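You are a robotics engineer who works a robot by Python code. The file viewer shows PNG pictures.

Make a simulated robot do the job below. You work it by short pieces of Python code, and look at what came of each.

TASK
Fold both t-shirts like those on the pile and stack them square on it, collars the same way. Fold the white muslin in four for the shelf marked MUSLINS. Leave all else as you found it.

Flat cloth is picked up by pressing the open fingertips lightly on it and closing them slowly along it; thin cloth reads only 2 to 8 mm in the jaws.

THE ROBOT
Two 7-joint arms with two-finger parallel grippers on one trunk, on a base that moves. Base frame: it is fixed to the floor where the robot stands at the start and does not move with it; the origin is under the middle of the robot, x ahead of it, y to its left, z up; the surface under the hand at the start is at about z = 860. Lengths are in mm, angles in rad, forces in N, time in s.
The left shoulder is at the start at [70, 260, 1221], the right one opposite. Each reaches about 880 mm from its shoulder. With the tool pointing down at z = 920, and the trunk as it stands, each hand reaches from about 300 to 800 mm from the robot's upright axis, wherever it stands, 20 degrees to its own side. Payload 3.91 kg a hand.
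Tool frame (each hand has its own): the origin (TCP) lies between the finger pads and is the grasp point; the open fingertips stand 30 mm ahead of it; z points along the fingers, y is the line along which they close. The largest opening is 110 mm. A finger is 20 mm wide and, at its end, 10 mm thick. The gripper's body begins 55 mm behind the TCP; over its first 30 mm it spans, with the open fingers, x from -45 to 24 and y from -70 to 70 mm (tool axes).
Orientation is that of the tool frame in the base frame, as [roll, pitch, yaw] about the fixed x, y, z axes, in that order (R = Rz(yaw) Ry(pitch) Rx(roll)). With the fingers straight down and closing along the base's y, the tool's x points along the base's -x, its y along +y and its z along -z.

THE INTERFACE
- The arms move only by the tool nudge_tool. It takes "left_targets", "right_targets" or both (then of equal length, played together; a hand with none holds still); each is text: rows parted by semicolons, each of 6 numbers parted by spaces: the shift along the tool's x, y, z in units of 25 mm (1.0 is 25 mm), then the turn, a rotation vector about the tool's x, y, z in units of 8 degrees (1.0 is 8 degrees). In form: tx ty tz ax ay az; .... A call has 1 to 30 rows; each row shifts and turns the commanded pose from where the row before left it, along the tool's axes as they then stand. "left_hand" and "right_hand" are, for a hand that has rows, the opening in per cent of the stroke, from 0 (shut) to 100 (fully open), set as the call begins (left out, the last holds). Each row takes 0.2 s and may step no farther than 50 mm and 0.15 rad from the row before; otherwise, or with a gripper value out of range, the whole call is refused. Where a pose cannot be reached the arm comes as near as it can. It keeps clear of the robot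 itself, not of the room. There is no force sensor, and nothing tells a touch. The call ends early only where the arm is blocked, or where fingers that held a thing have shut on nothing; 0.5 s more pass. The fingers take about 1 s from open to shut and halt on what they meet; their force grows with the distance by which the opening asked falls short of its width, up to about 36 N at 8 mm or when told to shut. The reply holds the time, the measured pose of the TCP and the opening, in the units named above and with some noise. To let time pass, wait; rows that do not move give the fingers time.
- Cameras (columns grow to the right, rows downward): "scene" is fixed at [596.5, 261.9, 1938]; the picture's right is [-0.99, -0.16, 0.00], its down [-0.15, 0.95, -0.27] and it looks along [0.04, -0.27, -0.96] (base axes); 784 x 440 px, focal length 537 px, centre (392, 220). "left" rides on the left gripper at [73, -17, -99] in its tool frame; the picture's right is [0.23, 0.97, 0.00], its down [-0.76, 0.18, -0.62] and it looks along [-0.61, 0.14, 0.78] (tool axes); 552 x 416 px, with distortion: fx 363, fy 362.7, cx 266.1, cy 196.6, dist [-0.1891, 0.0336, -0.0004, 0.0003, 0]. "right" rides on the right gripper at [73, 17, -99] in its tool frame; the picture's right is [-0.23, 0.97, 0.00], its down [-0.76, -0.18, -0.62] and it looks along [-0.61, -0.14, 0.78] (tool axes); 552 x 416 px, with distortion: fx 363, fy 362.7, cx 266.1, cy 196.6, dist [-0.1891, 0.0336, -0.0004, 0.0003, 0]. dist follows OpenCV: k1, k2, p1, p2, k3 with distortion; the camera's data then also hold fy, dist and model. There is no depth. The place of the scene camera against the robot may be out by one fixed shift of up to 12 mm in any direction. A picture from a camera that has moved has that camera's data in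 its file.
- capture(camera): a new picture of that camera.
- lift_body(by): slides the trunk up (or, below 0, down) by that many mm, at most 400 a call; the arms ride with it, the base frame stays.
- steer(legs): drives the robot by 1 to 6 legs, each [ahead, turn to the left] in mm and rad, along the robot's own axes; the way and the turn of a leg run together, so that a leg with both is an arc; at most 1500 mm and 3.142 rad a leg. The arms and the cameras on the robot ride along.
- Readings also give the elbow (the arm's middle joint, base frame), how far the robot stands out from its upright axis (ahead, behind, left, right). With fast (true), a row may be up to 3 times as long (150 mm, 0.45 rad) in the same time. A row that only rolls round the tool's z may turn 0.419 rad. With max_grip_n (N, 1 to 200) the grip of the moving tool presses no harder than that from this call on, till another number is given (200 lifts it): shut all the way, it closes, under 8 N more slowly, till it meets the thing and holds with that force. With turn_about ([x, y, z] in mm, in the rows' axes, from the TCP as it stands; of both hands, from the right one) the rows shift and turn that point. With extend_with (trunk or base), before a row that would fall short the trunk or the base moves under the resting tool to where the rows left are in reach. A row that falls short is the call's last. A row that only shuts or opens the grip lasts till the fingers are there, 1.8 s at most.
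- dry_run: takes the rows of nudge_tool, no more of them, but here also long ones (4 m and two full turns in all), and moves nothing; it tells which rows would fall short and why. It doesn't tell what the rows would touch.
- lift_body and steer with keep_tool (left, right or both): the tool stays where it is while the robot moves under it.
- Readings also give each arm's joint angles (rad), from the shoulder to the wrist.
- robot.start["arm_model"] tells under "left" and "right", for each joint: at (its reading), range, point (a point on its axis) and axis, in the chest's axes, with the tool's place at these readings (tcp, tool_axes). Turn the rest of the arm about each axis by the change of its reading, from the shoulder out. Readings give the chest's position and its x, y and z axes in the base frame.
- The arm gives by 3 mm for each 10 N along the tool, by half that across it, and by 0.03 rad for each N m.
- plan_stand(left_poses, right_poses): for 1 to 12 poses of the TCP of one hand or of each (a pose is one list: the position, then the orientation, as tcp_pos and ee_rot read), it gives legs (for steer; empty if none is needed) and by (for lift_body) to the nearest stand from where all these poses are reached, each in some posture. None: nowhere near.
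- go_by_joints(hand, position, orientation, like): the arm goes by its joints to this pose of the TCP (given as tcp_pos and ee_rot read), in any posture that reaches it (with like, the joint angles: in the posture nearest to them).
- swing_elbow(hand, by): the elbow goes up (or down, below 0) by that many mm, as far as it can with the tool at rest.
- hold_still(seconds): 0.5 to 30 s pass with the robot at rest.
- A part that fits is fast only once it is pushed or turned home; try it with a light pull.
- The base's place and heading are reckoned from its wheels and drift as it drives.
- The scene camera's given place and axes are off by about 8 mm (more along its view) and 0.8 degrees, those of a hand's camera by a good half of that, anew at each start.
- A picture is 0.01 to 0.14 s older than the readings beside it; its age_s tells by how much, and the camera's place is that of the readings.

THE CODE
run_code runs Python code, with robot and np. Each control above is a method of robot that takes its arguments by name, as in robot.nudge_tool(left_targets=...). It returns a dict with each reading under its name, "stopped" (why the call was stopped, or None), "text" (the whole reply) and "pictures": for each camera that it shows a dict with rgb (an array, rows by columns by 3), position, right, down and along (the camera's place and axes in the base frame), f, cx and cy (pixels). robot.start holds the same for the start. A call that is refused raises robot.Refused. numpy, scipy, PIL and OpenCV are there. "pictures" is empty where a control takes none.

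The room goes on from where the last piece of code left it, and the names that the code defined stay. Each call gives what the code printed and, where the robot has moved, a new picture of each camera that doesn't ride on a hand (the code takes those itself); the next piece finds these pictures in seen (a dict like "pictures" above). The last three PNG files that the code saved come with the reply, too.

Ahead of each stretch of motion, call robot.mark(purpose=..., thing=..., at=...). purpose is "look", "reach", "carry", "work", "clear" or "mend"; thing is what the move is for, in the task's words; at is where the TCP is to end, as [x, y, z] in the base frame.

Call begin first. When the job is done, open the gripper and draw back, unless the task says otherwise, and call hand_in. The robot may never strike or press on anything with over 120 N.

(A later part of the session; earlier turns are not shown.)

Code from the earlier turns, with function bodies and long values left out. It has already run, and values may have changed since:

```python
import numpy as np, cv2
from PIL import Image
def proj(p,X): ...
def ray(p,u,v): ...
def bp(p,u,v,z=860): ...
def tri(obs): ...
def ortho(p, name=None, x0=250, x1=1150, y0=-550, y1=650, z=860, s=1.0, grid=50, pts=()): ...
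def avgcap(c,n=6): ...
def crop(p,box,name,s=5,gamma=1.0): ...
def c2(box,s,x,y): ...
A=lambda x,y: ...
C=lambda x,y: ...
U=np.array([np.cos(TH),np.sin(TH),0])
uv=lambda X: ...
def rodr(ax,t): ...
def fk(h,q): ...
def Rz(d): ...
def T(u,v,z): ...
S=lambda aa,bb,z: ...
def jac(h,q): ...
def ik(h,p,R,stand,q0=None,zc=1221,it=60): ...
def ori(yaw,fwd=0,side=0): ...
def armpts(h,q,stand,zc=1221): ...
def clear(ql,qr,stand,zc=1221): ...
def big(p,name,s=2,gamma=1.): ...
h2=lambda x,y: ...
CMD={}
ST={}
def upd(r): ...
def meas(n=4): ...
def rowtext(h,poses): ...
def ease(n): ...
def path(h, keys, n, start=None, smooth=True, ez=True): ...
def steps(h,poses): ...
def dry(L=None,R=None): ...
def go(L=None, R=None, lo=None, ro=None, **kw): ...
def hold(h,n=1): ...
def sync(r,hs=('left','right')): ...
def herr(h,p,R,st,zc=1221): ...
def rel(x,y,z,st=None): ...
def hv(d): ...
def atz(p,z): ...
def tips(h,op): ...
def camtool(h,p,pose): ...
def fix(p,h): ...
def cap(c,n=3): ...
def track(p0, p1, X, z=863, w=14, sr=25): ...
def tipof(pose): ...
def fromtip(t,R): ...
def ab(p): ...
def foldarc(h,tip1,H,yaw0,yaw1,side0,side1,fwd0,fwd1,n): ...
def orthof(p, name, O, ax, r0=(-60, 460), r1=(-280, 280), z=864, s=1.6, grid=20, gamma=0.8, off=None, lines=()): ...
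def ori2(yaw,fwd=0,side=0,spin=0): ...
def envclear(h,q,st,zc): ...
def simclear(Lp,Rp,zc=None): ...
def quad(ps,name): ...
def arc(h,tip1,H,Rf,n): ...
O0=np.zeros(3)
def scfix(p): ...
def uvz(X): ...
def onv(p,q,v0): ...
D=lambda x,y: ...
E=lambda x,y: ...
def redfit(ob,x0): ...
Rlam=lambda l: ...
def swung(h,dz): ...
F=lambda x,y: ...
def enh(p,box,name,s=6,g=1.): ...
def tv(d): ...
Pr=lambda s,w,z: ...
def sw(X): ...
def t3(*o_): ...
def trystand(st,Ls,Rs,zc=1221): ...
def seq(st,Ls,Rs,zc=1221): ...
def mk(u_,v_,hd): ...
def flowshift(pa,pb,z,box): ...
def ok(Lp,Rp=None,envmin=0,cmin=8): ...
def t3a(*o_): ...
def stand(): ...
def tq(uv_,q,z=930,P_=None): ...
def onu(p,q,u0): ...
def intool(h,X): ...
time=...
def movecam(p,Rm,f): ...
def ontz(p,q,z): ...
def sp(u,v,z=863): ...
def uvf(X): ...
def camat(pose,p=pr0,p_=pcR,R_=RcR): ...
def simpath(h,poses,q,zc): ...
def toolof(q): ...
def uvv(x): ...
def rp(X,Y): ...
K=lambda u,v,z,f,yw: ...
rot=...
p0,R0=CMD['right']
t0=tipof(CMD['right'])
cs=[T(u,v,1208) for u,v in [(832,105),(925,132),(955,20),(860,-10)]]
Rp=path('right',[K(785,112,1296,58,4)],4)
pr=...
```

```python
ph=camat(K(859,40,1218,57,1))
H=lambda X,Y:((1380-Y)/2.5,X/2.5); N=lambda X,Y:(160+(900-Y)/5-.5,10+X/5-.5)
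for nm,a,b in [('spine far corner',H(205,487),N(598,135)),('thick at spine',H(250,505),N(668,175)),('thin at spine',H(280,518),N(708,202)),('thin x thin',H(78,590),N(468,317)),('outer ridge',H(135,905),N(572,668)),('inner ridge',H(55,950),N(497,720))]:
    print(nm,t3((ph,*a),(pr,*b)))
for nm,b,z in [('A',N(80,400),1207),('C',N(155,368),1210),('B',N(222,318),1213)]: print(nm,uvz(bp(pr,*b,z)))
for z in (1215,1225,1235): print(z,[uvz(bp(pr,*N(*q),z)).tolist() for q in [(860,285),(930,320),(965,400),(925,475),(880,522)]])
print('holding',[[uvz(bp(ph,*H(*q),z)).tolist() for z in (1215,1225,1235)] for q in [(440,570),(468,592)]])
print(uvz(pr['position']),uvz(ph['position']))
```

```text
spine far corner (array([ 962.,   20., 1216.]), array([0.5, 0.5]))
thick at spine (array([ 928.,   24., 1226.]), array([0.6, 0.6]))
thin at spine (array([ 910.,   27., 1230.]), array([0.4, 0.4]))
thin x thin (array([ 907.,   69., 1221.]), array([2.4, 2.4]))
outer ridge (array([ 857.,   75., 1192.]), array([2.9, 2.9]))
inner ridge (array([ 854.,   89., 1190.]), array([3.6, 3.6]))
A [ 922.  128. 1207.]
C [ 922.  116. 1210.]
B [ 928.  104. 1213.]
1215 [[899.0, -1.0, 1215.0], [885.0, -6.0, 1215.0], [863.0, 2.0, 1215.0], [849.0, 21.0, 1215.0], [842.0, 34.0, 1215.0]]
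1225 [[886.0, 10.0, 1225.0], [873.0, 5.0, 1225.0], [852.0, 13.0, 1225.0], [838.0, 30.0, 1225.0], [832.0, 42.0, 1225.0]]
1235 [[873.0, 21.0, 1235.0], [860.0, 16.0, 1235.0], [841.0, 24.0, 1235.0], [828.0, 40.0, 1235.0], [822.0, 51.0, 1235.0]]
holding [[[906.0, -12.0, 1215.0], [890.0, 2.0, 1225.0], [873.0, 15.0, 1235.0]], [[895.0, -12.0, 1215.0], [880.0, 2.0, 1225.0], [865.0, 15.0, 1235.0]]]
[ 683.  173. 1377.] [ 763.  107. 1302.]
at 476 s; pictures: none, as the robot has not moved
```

```python
Rp=path('right',[K(872,25,1262,64,4)+(.55,),K(895,9,1240,66,6)+(.78,),K(895,19,1227,66,6)+(.9,),K(895,20,1220,66,6)+(1,)],13)
if ok(None,Rp,envmin=6):
    robot.mark(purpose='work',thing='white muslin, pat the fold flat',at=Rp[-1][0].tolist())
    r=go(None,Rp,ro=0,max_grip_n=10)
    pr=cap('right',2); rot(pr,'r.png')
```

```text
clear 175 at 0 ikerr 0 0 env {'r_up': (34, 8), 'r_low': (2, 12)} qend [ 2.11  0.6  -1.92  2.1  -1.02  0.28  1.41] [ 2.36  0.32 -2.25  1.9  -1.   -0.57 -1.54]
R steps [20.68  0.02]
every row is in reach
at 476 s; pictures: scene
```

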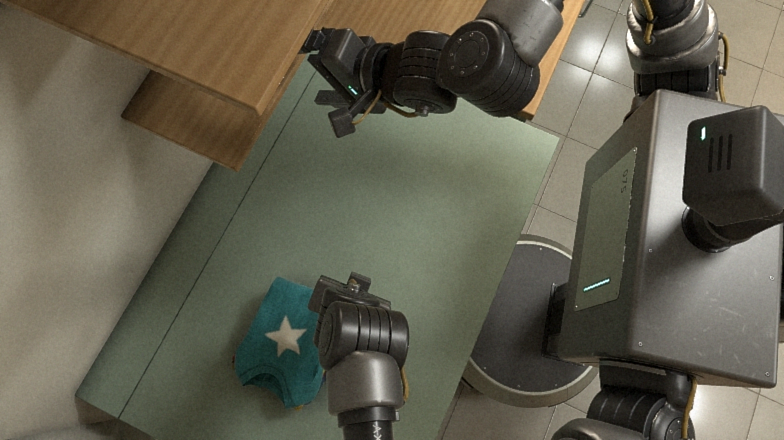

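```python
Rp=path('right',[K(862,27,1264,60,4)+(.55,),K(886,9,1241,61,6)+(.78,),K(886,18,1227,61,6)+(.9,),K(886,19,1220,61,6)+(1,)],13)
if ok(None,Rp,envmin=6):
    robot.mark(purpose='work',thing='white muslin, pat the fold flat',at=Rp[-1][0].tolist())
    r=go(None,Rp,ro=0,max_grip_n=10)
    pr=cap('right',2); rot(pr,'r.png')
```

```text
clear 174 at 0 ikerr 0 0 env {'r_up': (26, 8), 'r_low': (15, 12)} qend [ 2.11  0.6  -1.92  2.1  -1.02  0.28  1.41] [ 2.38  0.33 -2.23  1.88 -1.02 -0.45 -1.57]
R steps [19.44  0.02]
every row is in reach
right at [827.5, -212.8, 1238.6] err [-5.8 -0.1  4.1] [-3.  3. -2.] open 34.1 q [2.351, 0.361, -2.155, 1.883, -1.087, -0.454, -1.58] elb [ 582. -219.] 1464.0
at 480 s; pictures: scene, r.png
```

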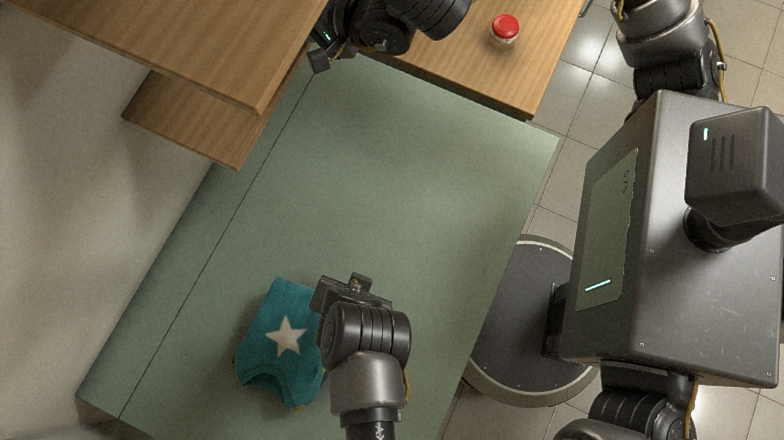

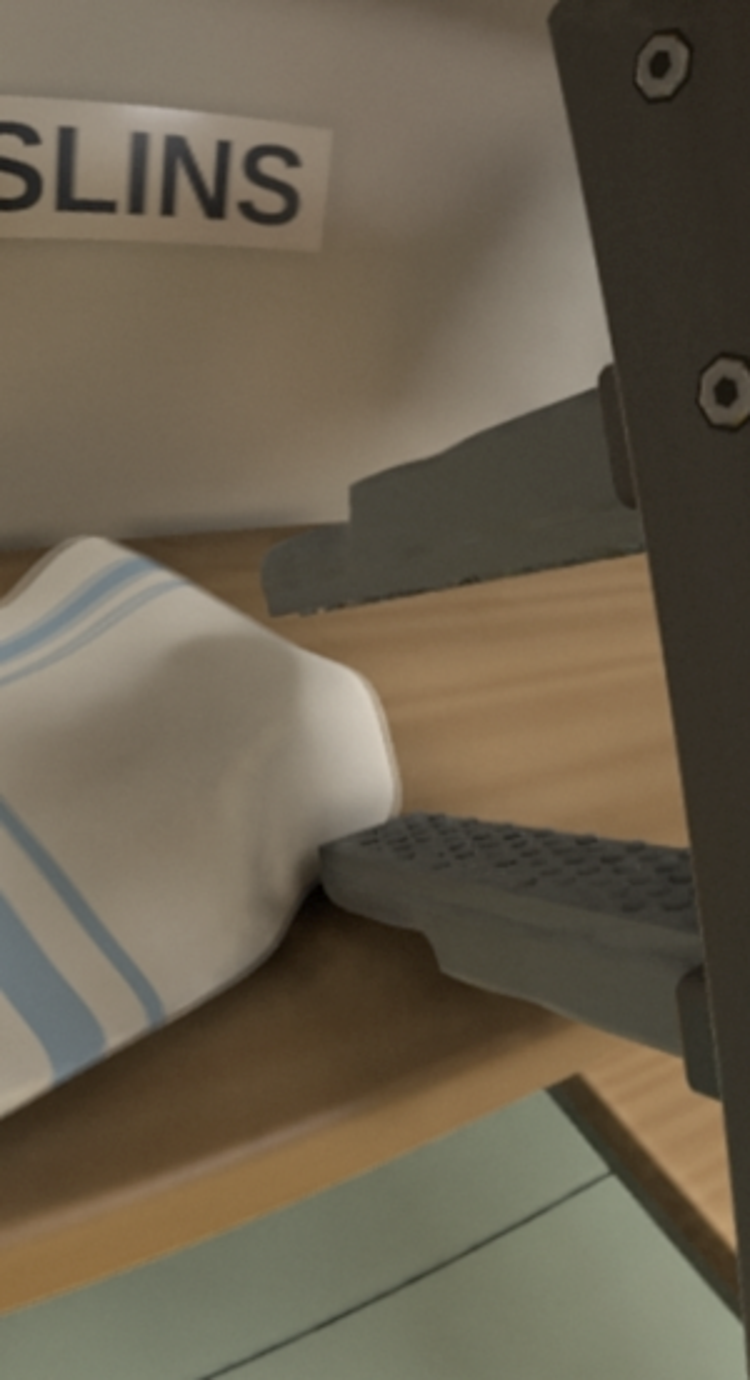

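```python
Rp=path('right',[K(872,22,1238,61,6)+(.4,),K(850,62,1275,60,5)+(1,)],7)
if ok(None,Rp,envmin=6):
    robot.mark(purpose='mend',thing='white muslin, lift off after the pat fell short',at=Rp[-1][0].tolist())
    r=go(None,Rp,ro=38,max_grip_n=200)
    time.sleep(.3)
    pr=cap('right',3); rot(pr,'r.png')
    orthof(pr,'s.png',O0,U,r0=(800,1030),r1=(-60,180),z=1210,s=3.6,grid=20)
```

```text
clear 229 at 6 ikerr 0 0 env {'r_low': (19, 0), 'r_up': (37, 0)} qend [ 2.12  0.6  -1.92  2.1  -1.03  0.28  1.41] [ 2.44  0.24 -2.08  1.82 -1.18 -0.29 -1.5 ]
R steps [16.91  0.01]
every row is in reach
right at [808.9, -161.0, 1289.2] err [-1.5  0.3 -0.8] [ 4. -1.  2.] open 38.0 q [2.442, 0.244, -2.066, 1.836, -1.199, -0.298, -1.484] elb [ 555. -180.] 1497.0
at 483 s; pictures: scene, r.png, s.png
```

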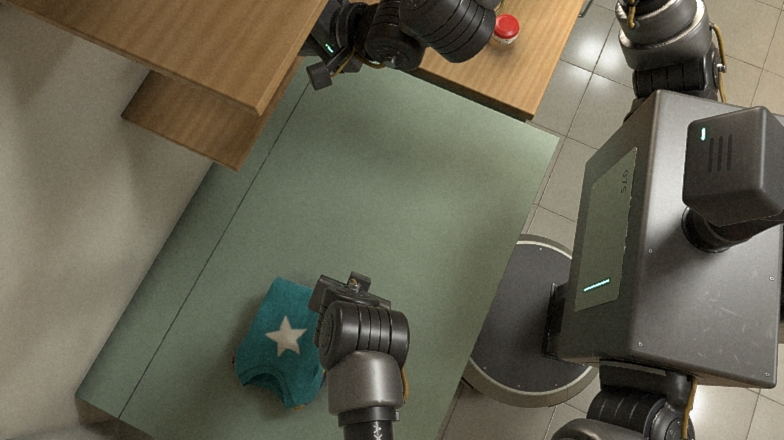

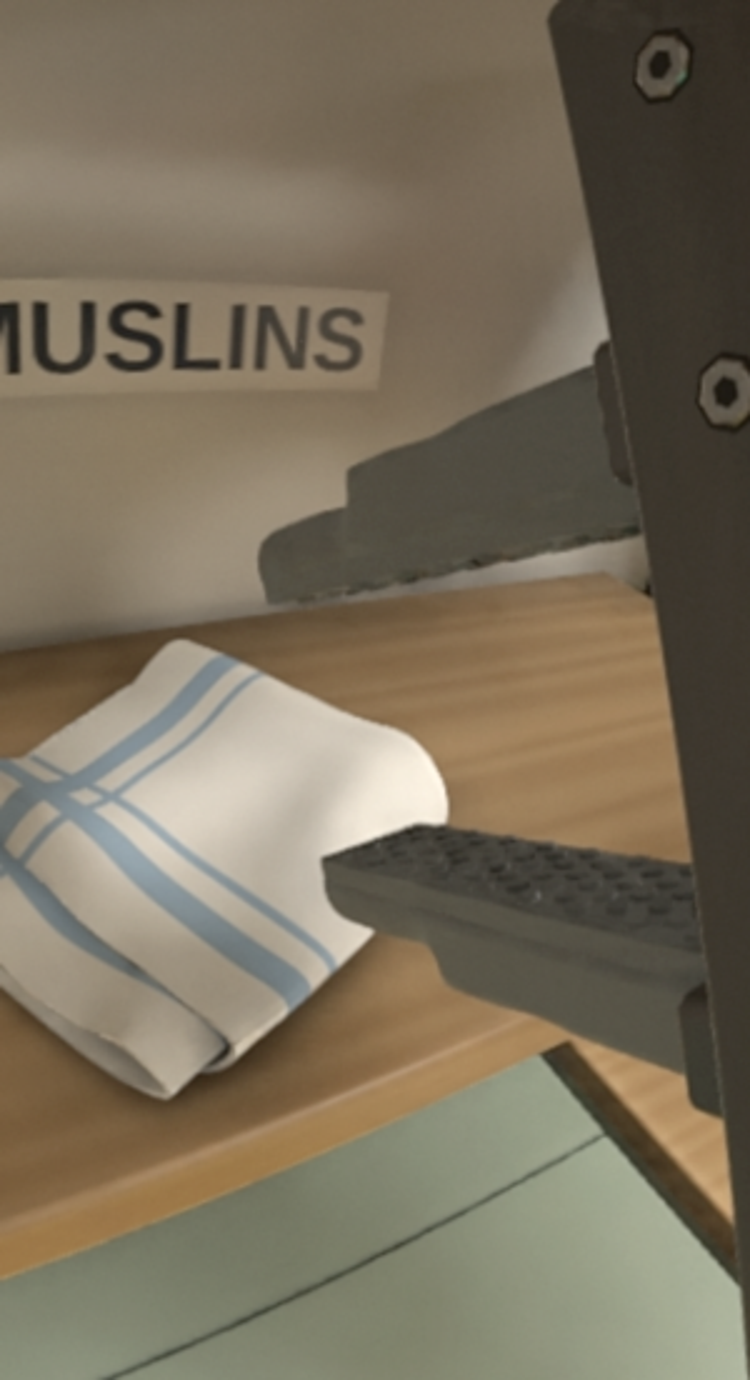

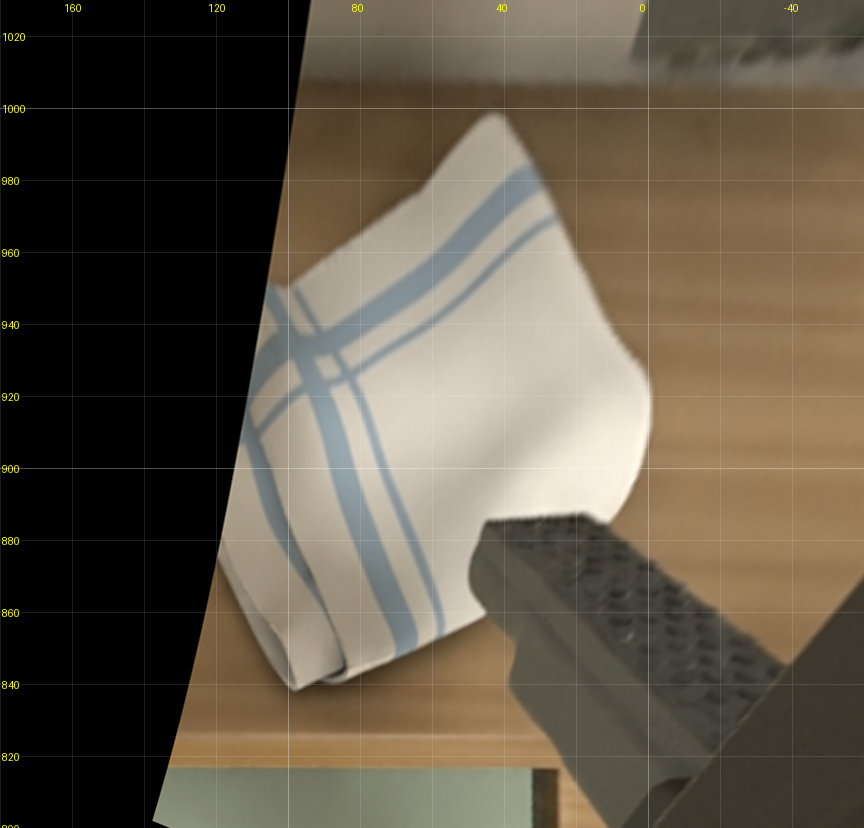

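```python
Rp=path('right',[K(880,36,1262,62,14)+(.55,),K(901,22,1243,62,20)+(.82,),K(902,27,1226,62,20)+(1,)],11)
Rp2=path('right',[K(902,27,1221,62,20)],2,start=Rp[-1])
Rp2+=path('right',[K(886,22,1221,60,-6)],8,start=Rp2[-1])
if ok(None,Rp+Rp2,envmin=5):
    robot.mark(purpose='mend',thing='white muslin, pat flat and set square on the shelf',at=Rp2[-1][0].tolist())
    r=go(None,Rp,ro=0,max_grip_n=200)
    pr=cap('right',2); rot(pr,'r.png')
```

```text
clear 231 at 0 ikerr 0 0 env {'r_low': (-3, 12), 'r_up': (10, 7)} qend [ 2.12  0.6  -1.92  2.1  -1.03  0.28  1.42] [ 2.32  0.21 -2.14  1.76 -1.29 -0.38 -1.36]
R steps [15.35  0.07]
every row is in reach
at 483 s; pictures: scene
```

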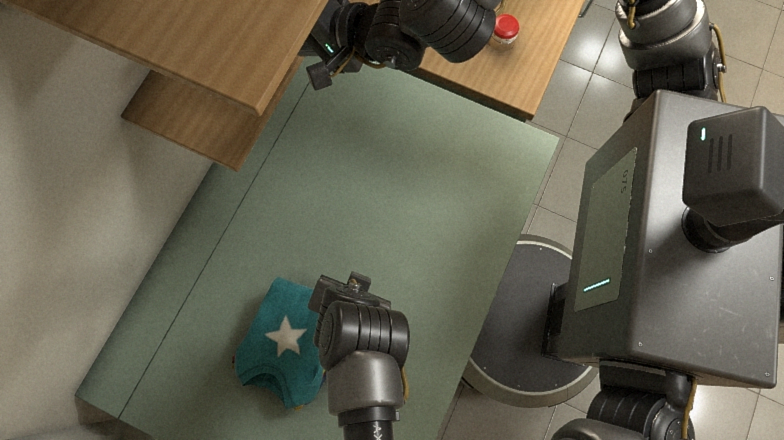

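```python
def plan(y0,y1,f,u=898,f1=None):
    Rp=path('right',[K(876,36,1260,f+1,y0)+(.55,),K(u-1,22,1241,f+1,y0)+(.82,),K(u,27,1226,f,y0)+(1,)],11)
    Rp2=path('right',[K(u,27,1221,f,y0)],2,start=Rp[-1])
    Rp2+=path('right',[K(884,22,1221,f1 or f,y1)],8,start=Rp2[-1])
    return Rp,Rp2
for a in [(10,-15,60),(8,-17,60),(8,-17,59,896),(5,-20,60,898,62)]:
    Rp,Rp2=plan(*a); o_=simpath('right',Rp+Rp2,np.array(ST['right_joint angles']),ST['chest position'][2])
    print(a,'err',max(x[0] for x in o_),'up',min(x[1] for x in o_),'low',min(x[2] for x in o_),'jm',min(x[3] for x in o_),o_[-1][-1])
```

```text
(10, -15, 60) err 0 up 15 low 6 jm 0.07 [ 2.31  0.1  -2.16  1.65 -1.4  -0.29 -1.22]
(8, -17, 60) err 0 up 16 low 6 jm 0.05 [ 2.3   0.07 -2.17  1.62 -1.42 -0.27 -1.2 ]
(8, -17, 59, 896) err 0 up 14 low 9 jm 0.05 [ 2.3   0.08 -2.17  1.62 -1.41 -0.25 -1.22]
(5, -20, 60, 898, 62) err 0 up 18 low 7 jm 0.02 [ 2.3   0.02 -2.2   1.6  -1.45 -0.26 -1.14]
at 483 s; pictures: none, as the robot has not moved
```

```python
Rp,Rp2=plan(8,-17,60)
if ok(None,Rp+Rp2,envmin=5):
    robot.mark(purpose='mend',thing='white muslin, pat flat and set square on the shelf',at=Rp2[-1][0].tolist())
    r=go(None,Rp,ro=0,max_grip_n=200)
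    pr=cap('right',2); rot(pr,'r.png')
```

```text
clear 205 at 20 ikerr 0 0 env {'r_low': (6, 12), 'r_up': (16, 7)} qend [ 2.12  0.6  -1.92  2.1  -1.03  0.28  1.42] [ 2.3   0.07 -2.17  1.62 -1.42 -0.27 -1.2 ]
R steps [14.33  0.07]
every row is in reach
right at [846.8, -209.6, 1240.1] err [-0.4 -0.5 -0.9] [-3. -1. -2.] open 0.0 q [2.33, 0.372, -2.145, 1.817, -1.03, -0.429, -1.686] elb [ 586. -222.] 1458.0
at 486 s; pictures: scene, r.png
```

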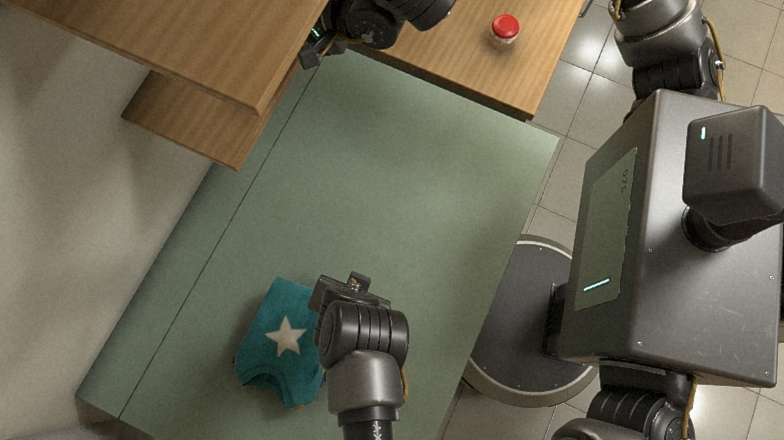

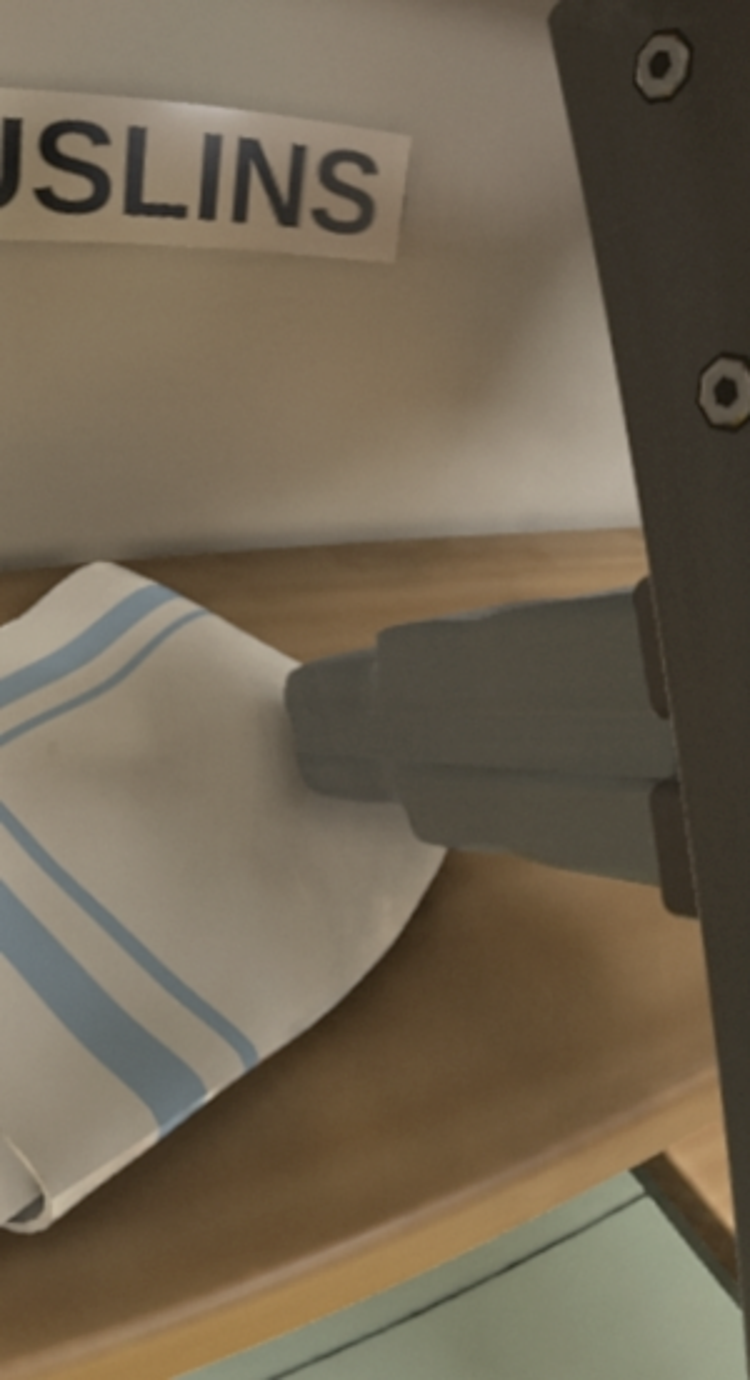

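```python
r=go(None,path('right',[K(898,27,1219,60,8)],3))
pr=cap('right',2); rot(pr,'r.png')
```

```text
right at [846.4, -209.8, 1233.1] err [-0.8 -0.7 -0.9] [-3. -1. -2.] open 0.0 q [2.318, 0.372, -2.149, 1.826, -1.028, -0.445, -1.677] elb [ 589. -222.] 1455.0
at 487 s; pictures: scene, r.png
```

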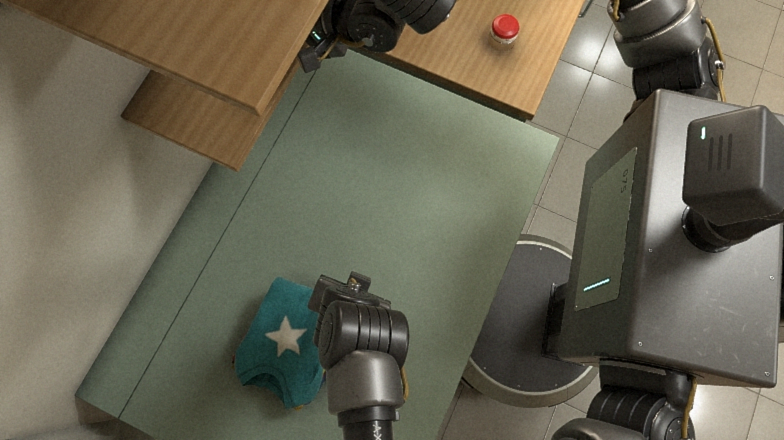

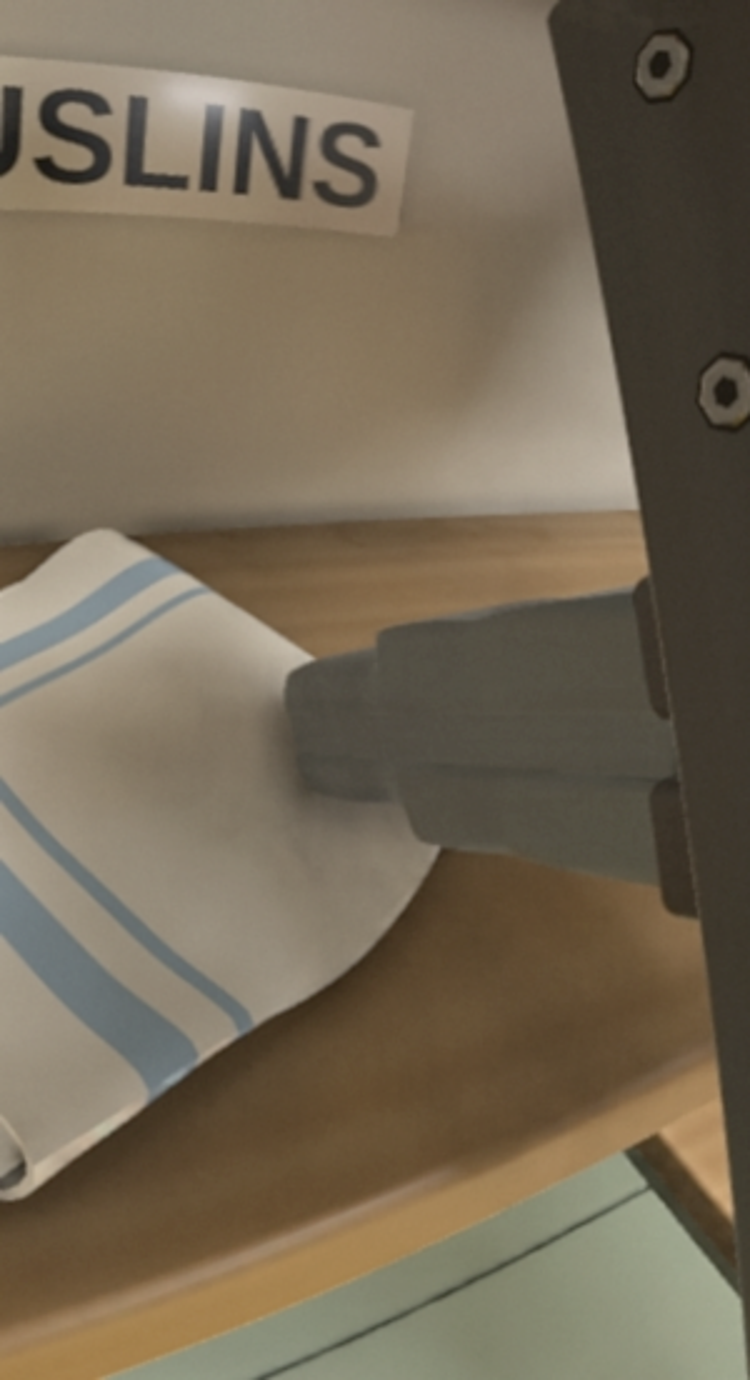

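```python
Rp=path('right',[K(897,27,1217,60,6)+(.15,),K(884,22,1217,60,-17)+(1,)],9)
if ok(None,Rp,envmin=2):
    r=go(None,Rp)
    pr=cap('right',2); rot(pr,'r.png')
    orthof(pr,'s.png',O0,U,r0=(800,1030),r1=(-60,180),z=1212,s=3.6,grid=20)
```

```text
clear 204 at 8 ikerr 0 0 env {'r_low': (4, 0), 'r_up': (28, 0)} qend [ 2.11  0.6  -1.92  2.1  -1.02  0.28  1.41] [ 2.3   0.07 -2.18  1.63 -1.41 -0.27 -1.19]
R steps [2.2  0.07]
every row is in reach
right at [835.6, -199.4, 1231.3] err [-0.6  0.2 -0.7] [ 2. -2.  2.] open 0.0 q [2.346, 0.038, -2.262, 1.653, -1.332, -0.229, -1.161] elb [ 571. -100.] 1471.0
at 489 s; pictures: scene, r.png, s.png
```

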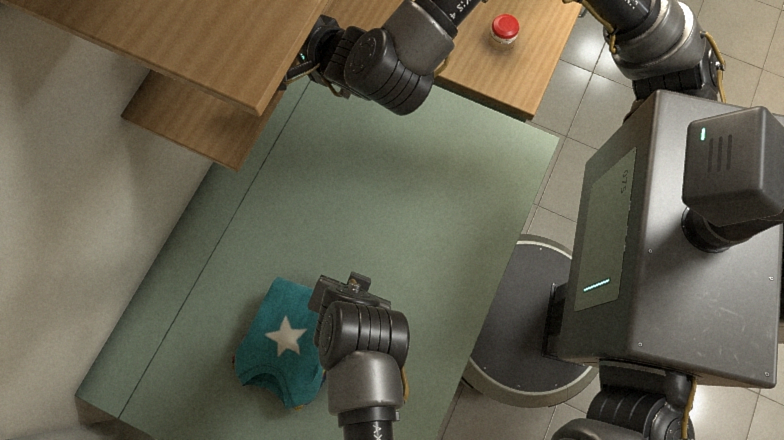

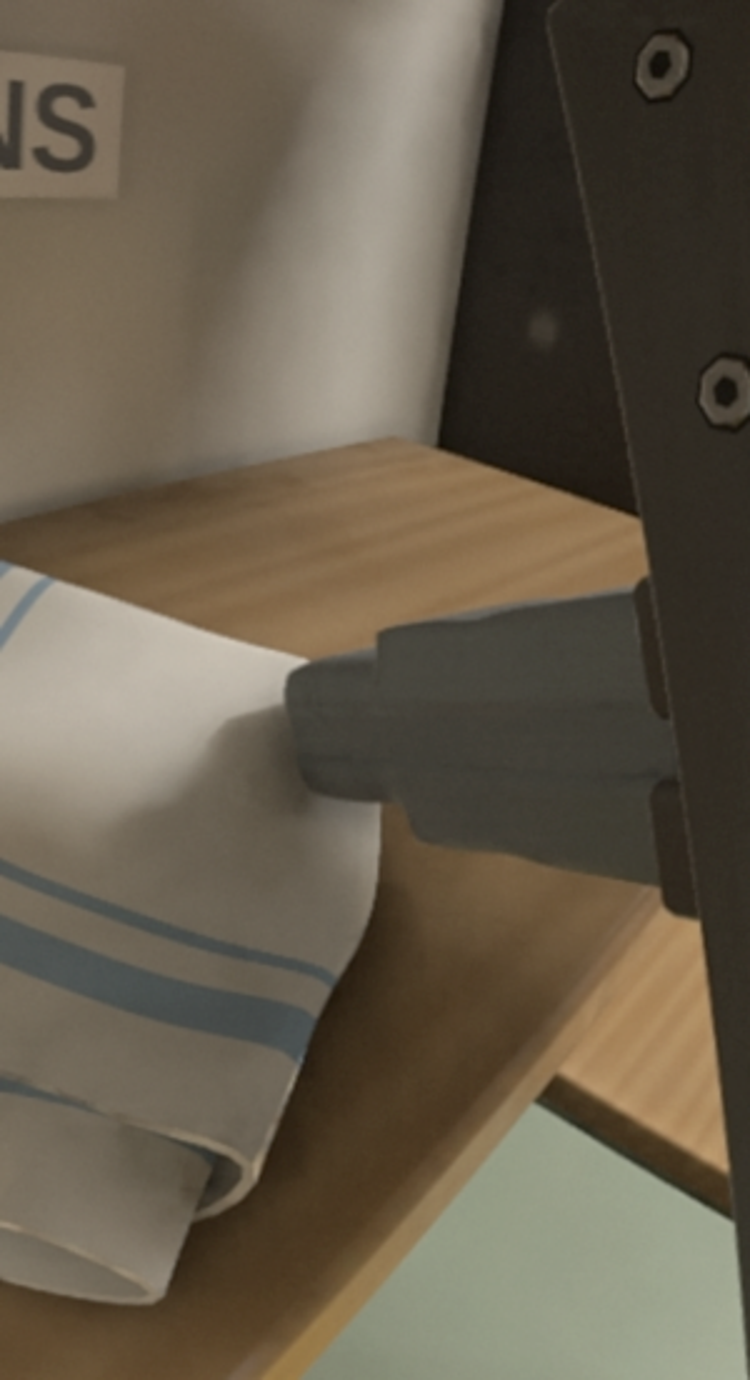

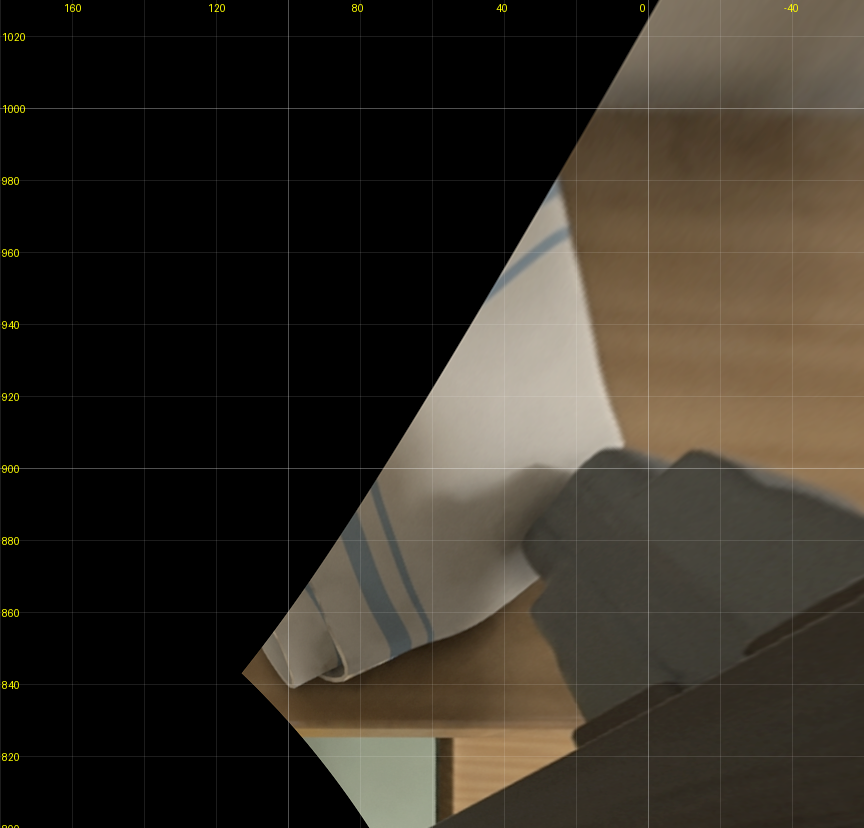

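```python
Rp=path('right',[K(891,27,1218,59,-14)+(.5,),K(892,27,1213,59,-13)+(1,)],4)
if ok(None,Rp,envmin=2):
    r=go(None,Rp)
```

```text
clear 207 at 0 ikerr 0 0 env {'r_low': (6, 3), 'r_up': (38, 1)} qend [ 2.12  0.6  -1.92  2.1  -1.03  0.28  1.41] [ 2.34  0.07 -2.26  1.65 -1.27 -0.25 -1.25]
R steps [4.38 0.03]
every row is in reach
right at [844.4, -198.6, 1227.7] err [-0.1  0.  -0.8] [ 0.  0. -3.] open 0.0 q [2.337, 0.073, -2.257, 1.651, -1.274, -0.253, -1.241] elb [ 575. -112.] 1469.0
at 490 s; pictures: scene
```

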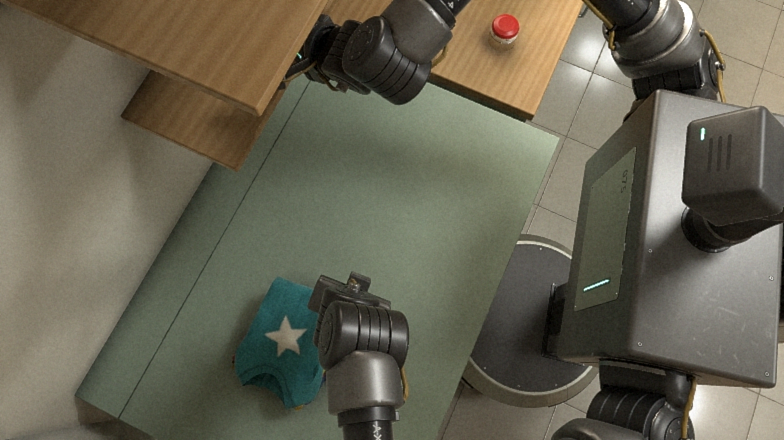

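```python
Rp=path('right',[K(892,27,1210.8,59,-13)],2); Rp+=path('right',[K(862,25,1210.8,59,-17)],6,start=Rp[-1])
if ok(None,Rp,envmin=2):
    r=go(None,Rp)
    pr=cap('right',2); rot(pr,'r.png')
    orthof(pr,'s.png',O0,U,r0=(800,1030),r1=(-60,180),z=1212,s=3.6,grid=20)
```

```text
clear 194 at 7 ikerr 0 0 env {'r_low': (4, 1), 'r_up': (40, 1)} qend [ 2.12  0.6  -1.92  2.1  -1.03  0.28  1.41] [ 2.36  0.03 -2.24  1.72 -1.37 -0.21 -1.1 ]
R steps [6.13 0.01]
every row is in reach
right at [815.1, -191.7, 1226.6] err [-0.9 -0.7  0.3] [-1. -2. -3.] open 0.0 q [2.4, -0.002, -2.309, 1.738, -1.293, -0.175, -1.066] elb [555. -89.] 1486.0
at 492 s; pictures: scene, r.png, s.png
```

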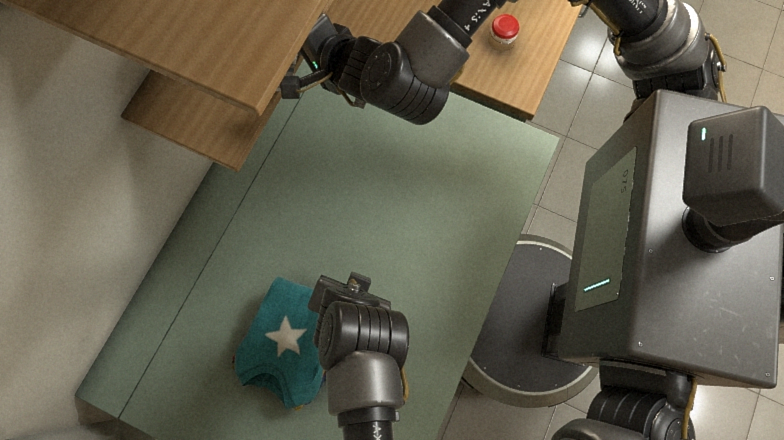

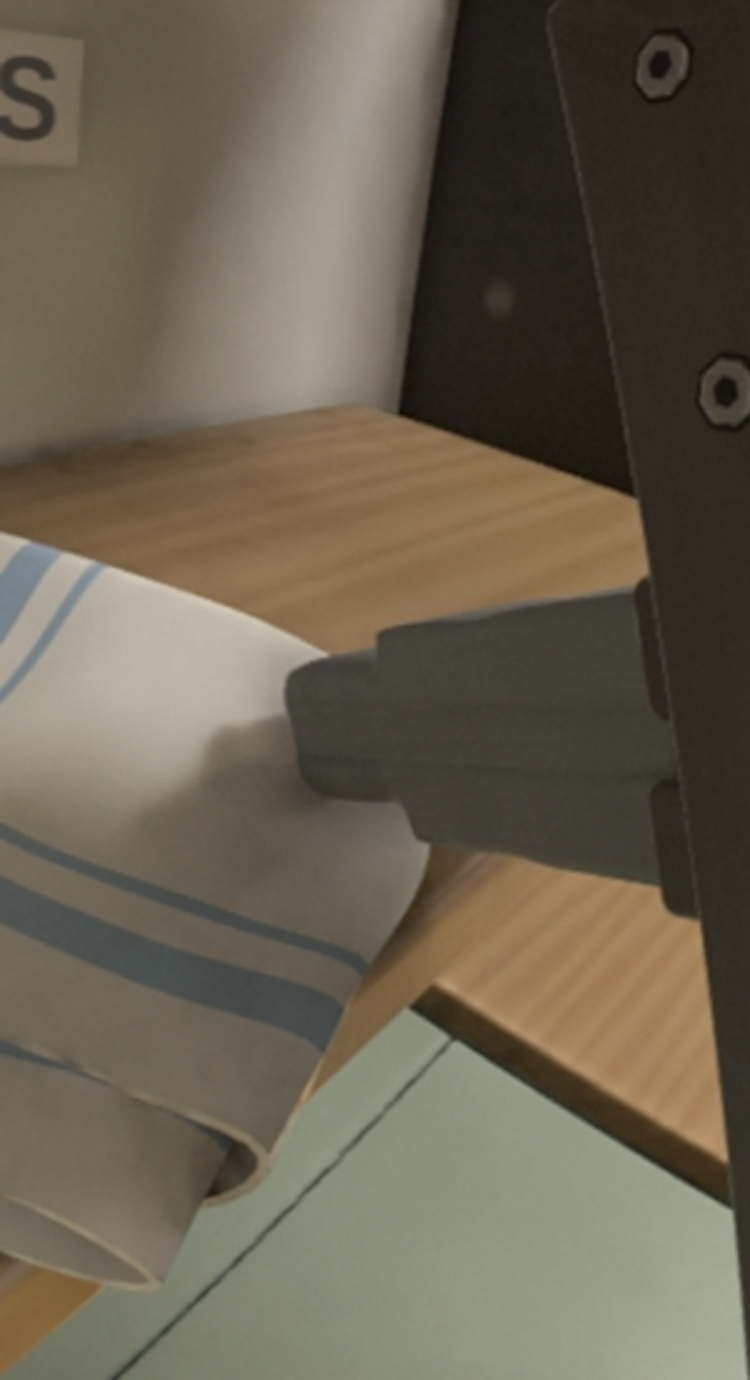

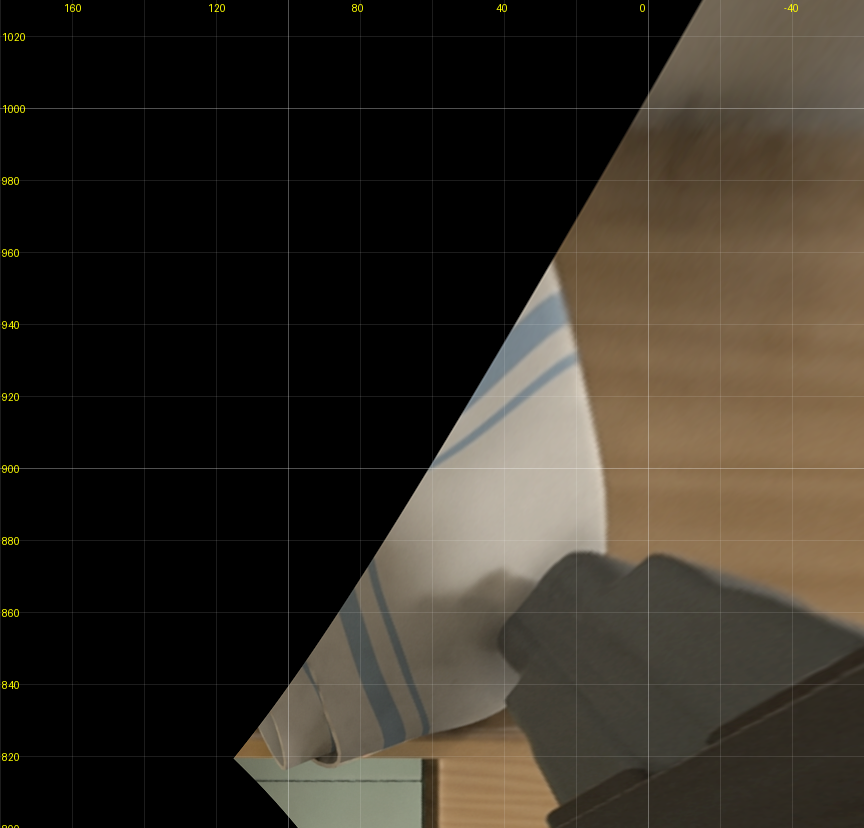

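```python
done=False
for yw in (-32,-29,-26):
    Rp=path('right',[K(890,14,1210.8,59,yw)],8)
    if ok(None,Rp,envmin=2):
        robot.mark(purpose='mend',thing='white muslin, set square and well on the shelf',at=Rp[-1][0].tolist())
        r=go(None,Rp); done=True; break
if done:
    pr=cap('right',2); rot(pr,'r.png')
    orthof(pr,'s.png',O0,U,r0=(800,1030),r1=(-60,180),z=1212,s=3.6,grid=20)
```

```text
clear 163 at 7 ikerr 0 0 env {'r_low': (-5, 7), 'r_up': (43, 7)} qend [ 2.11  0.6  -1.92  2.1  -1.02  0.28  1.41] [ 2.3  -0.13 -2.39  1.4  -1.4  -0.01 -1.09]
R steps [4.9  0.04]
every row is in reach
clear 172 at 7 ikerr 0 0 env {'r_low': (-3, 7), 'r_up': (43, 7)} qend [ 2.11  0.6  -1.92  2.1  -1.02  0.28  1.41] [ 2.32 -0.1  -2.38  1.46 -1.37 -0.05 -1.09]
R steps [4.83 0.03]
every row is in reach
clear 181 at 7 ikerr 0 0 env {'r_low': (-1, 7), 'r_up': (43, 7)} qend [ 2.11  0.6  -1.92  2.1  -1.02  0.28  1.41] [ 2.33 -0.07 -2.36  1.51 -1.34 -0.08 -1.1 ]
R steps [4.77 0.03]
every row is in reach
at 492 s; pictures: scene
```

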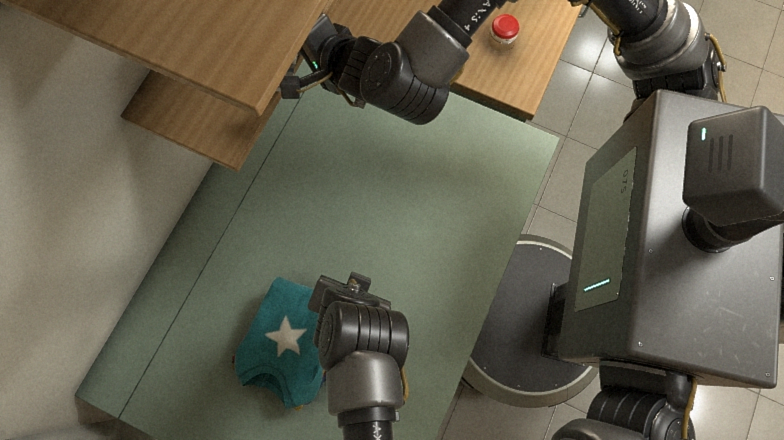

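```python
Rp=path('right',[K(878,16,1210.6,56.5,-31)],8)
p,R_=Rp[-1]; print([uvz(p+R_@np.array(c)).tolist() for c in [(x,y,-55) for x in(-45,24) for y in (-70,70)]])
if ok(None,Rp,envmin=5):
    robot.mark(purpose='mend',thing='white muslin, set square and well on the shelf',at=Rp[-1][0].tolist())
    r=go(None,Rp)
    pr=cap('right',2); rot(pr,'r.png')
    orthof(pr,'s.png',O0,U,r0=(800,1030),r1=(-60,180),z=1212,s=3.6,grid=20)
```

```text
[[761.0, 34.0, 1199.0], [827.0, -6.0, 1316.0], [796.0, 93.0, 1199.0], [863.0, 53.0, 1316.0]]
clear 168 at 7 ikerr 0 0 env {'r_low': (7, 7), 'r_up': (41, 7)} qend [ 2.11  0.6  -1.92  2.1  -1.02  0.28  1.41] [ 2.33 -0.11 -2.36  1.45 -1.4   0.02 -1.08]
R steps [3.07 0.04]
every row is in reach
right at [832.0, -200.2, 1227.6] err [-1.5 -0.6  0.4] [ 2. -0. -2.] open 0.0 q [2.351, -0.126, -2.405, 1.466, -1.349, 0.052, -1.059] elb [554. -43.] 1467.0
at 494 s; pictures: scene, r.png, s.png
```

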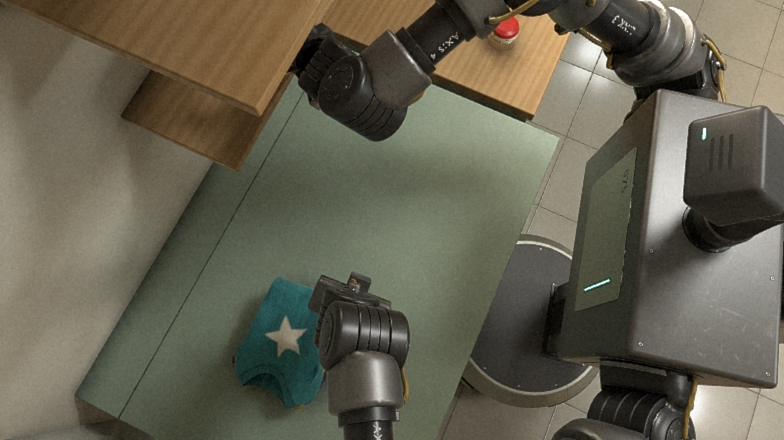

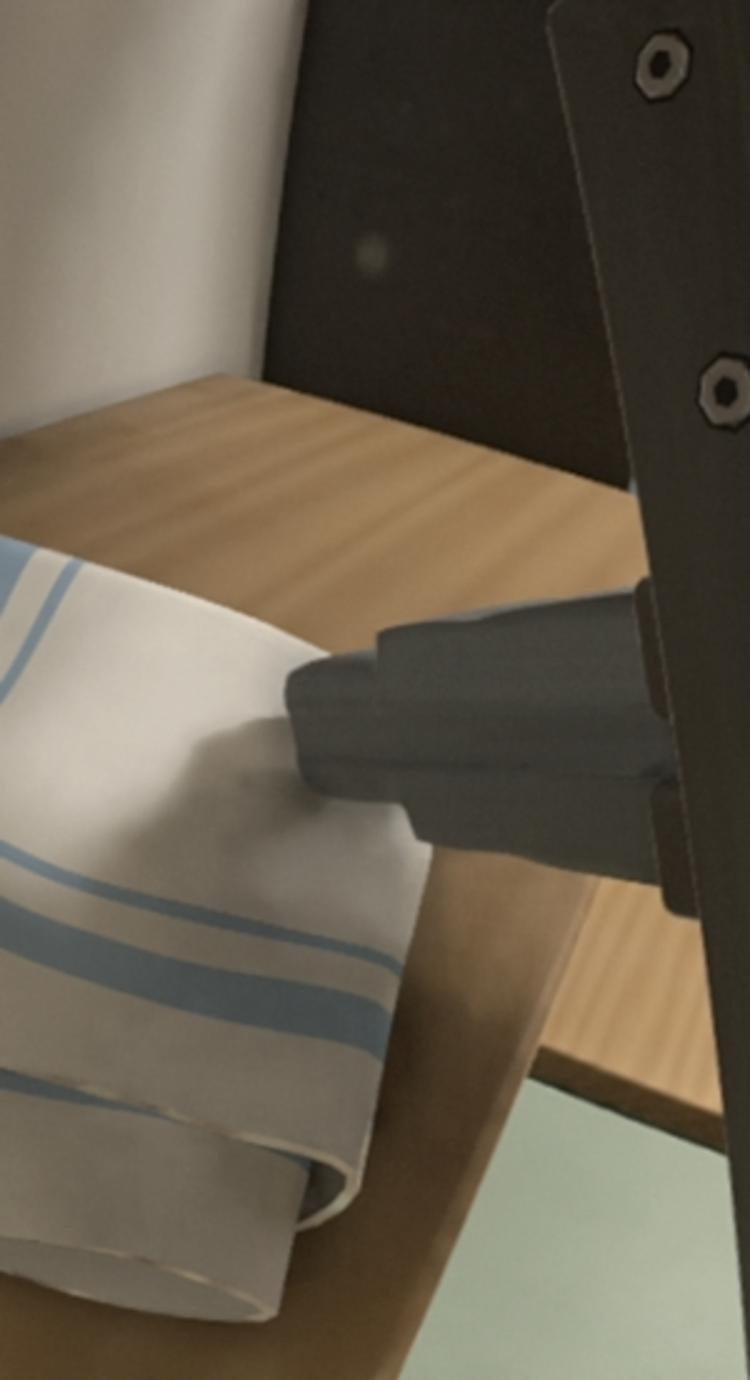

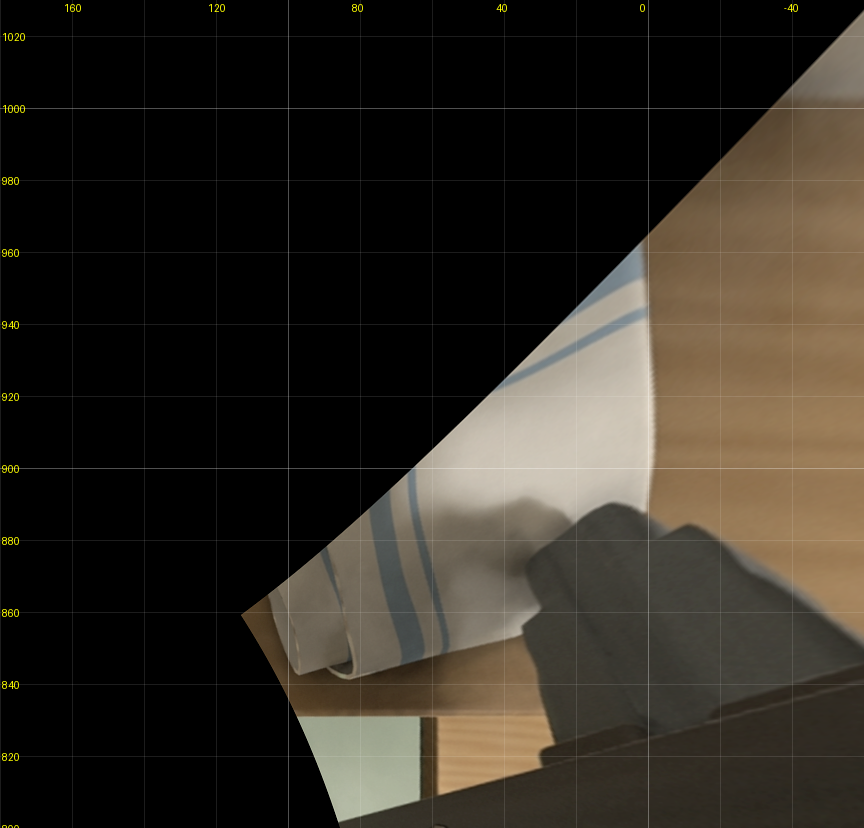

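```python
Rp=path('right',[K(874,18,1232,58,-28)+(.17,),K(835,55,1268,58,-14)+(.55,),K(778,108,1294,58,3)+(1,)],13)
if ok(None,Rp,envmin=5):
    robot.mark(purpose='clear',thing='white muslin on the shelf marked MUSLINS',at=Rp[-1][0].tolist())
    r=go(None,Rp[:7])
    r=go(None,Rp[7:],ro=100)
    time.sleep(.5)
    pr=cap('right',4)
    Image.fromarray((255*(pr['rgb'][10:250,160:340]/255.)**.9).astype(np.uint8)).resize((900,1200),Image.BICUBIC).rotate(90,expand=True).save('r.png')
    orthof(pr,'s.png',O0,U,r0=(800,1030),r1=(-60,180),z=1210,s=3.6,grid=20)
```

```text
clear 163 at 12 ikerr 0 0 env {'r_low': (12, 0), 'r_up': (37, 12)} qend [ 2.11  0.6  -1.92  2.1  -1.02  0.28  1.41] [ 2.65  0.03 -2.14  1.89 -1.14 -0.07 -1.24]
R steps [18.2   0.06]
every row is in reach
right at [796.6, -156.7, 1283.4] err [-1.  -0.4 -0.4] [-0. -0. -1.] open 0.0 q [2.543, -0.044, -2.283, 1.716, -1.243, -0.021, -1.143] elb [510. -82.] 1521.0
right at [753.7, -98.1, 1309.5] err [-0.2 -1.1 -0.4] [ 5. -2. -1.] open 99.8 q [2.639, 0.038, -2.121, 1.89, -1.161, -0.075, -1.234] elb [ 484. -117.] 1545.0
at 498 s; pictures: scene, r.png, s.png
```

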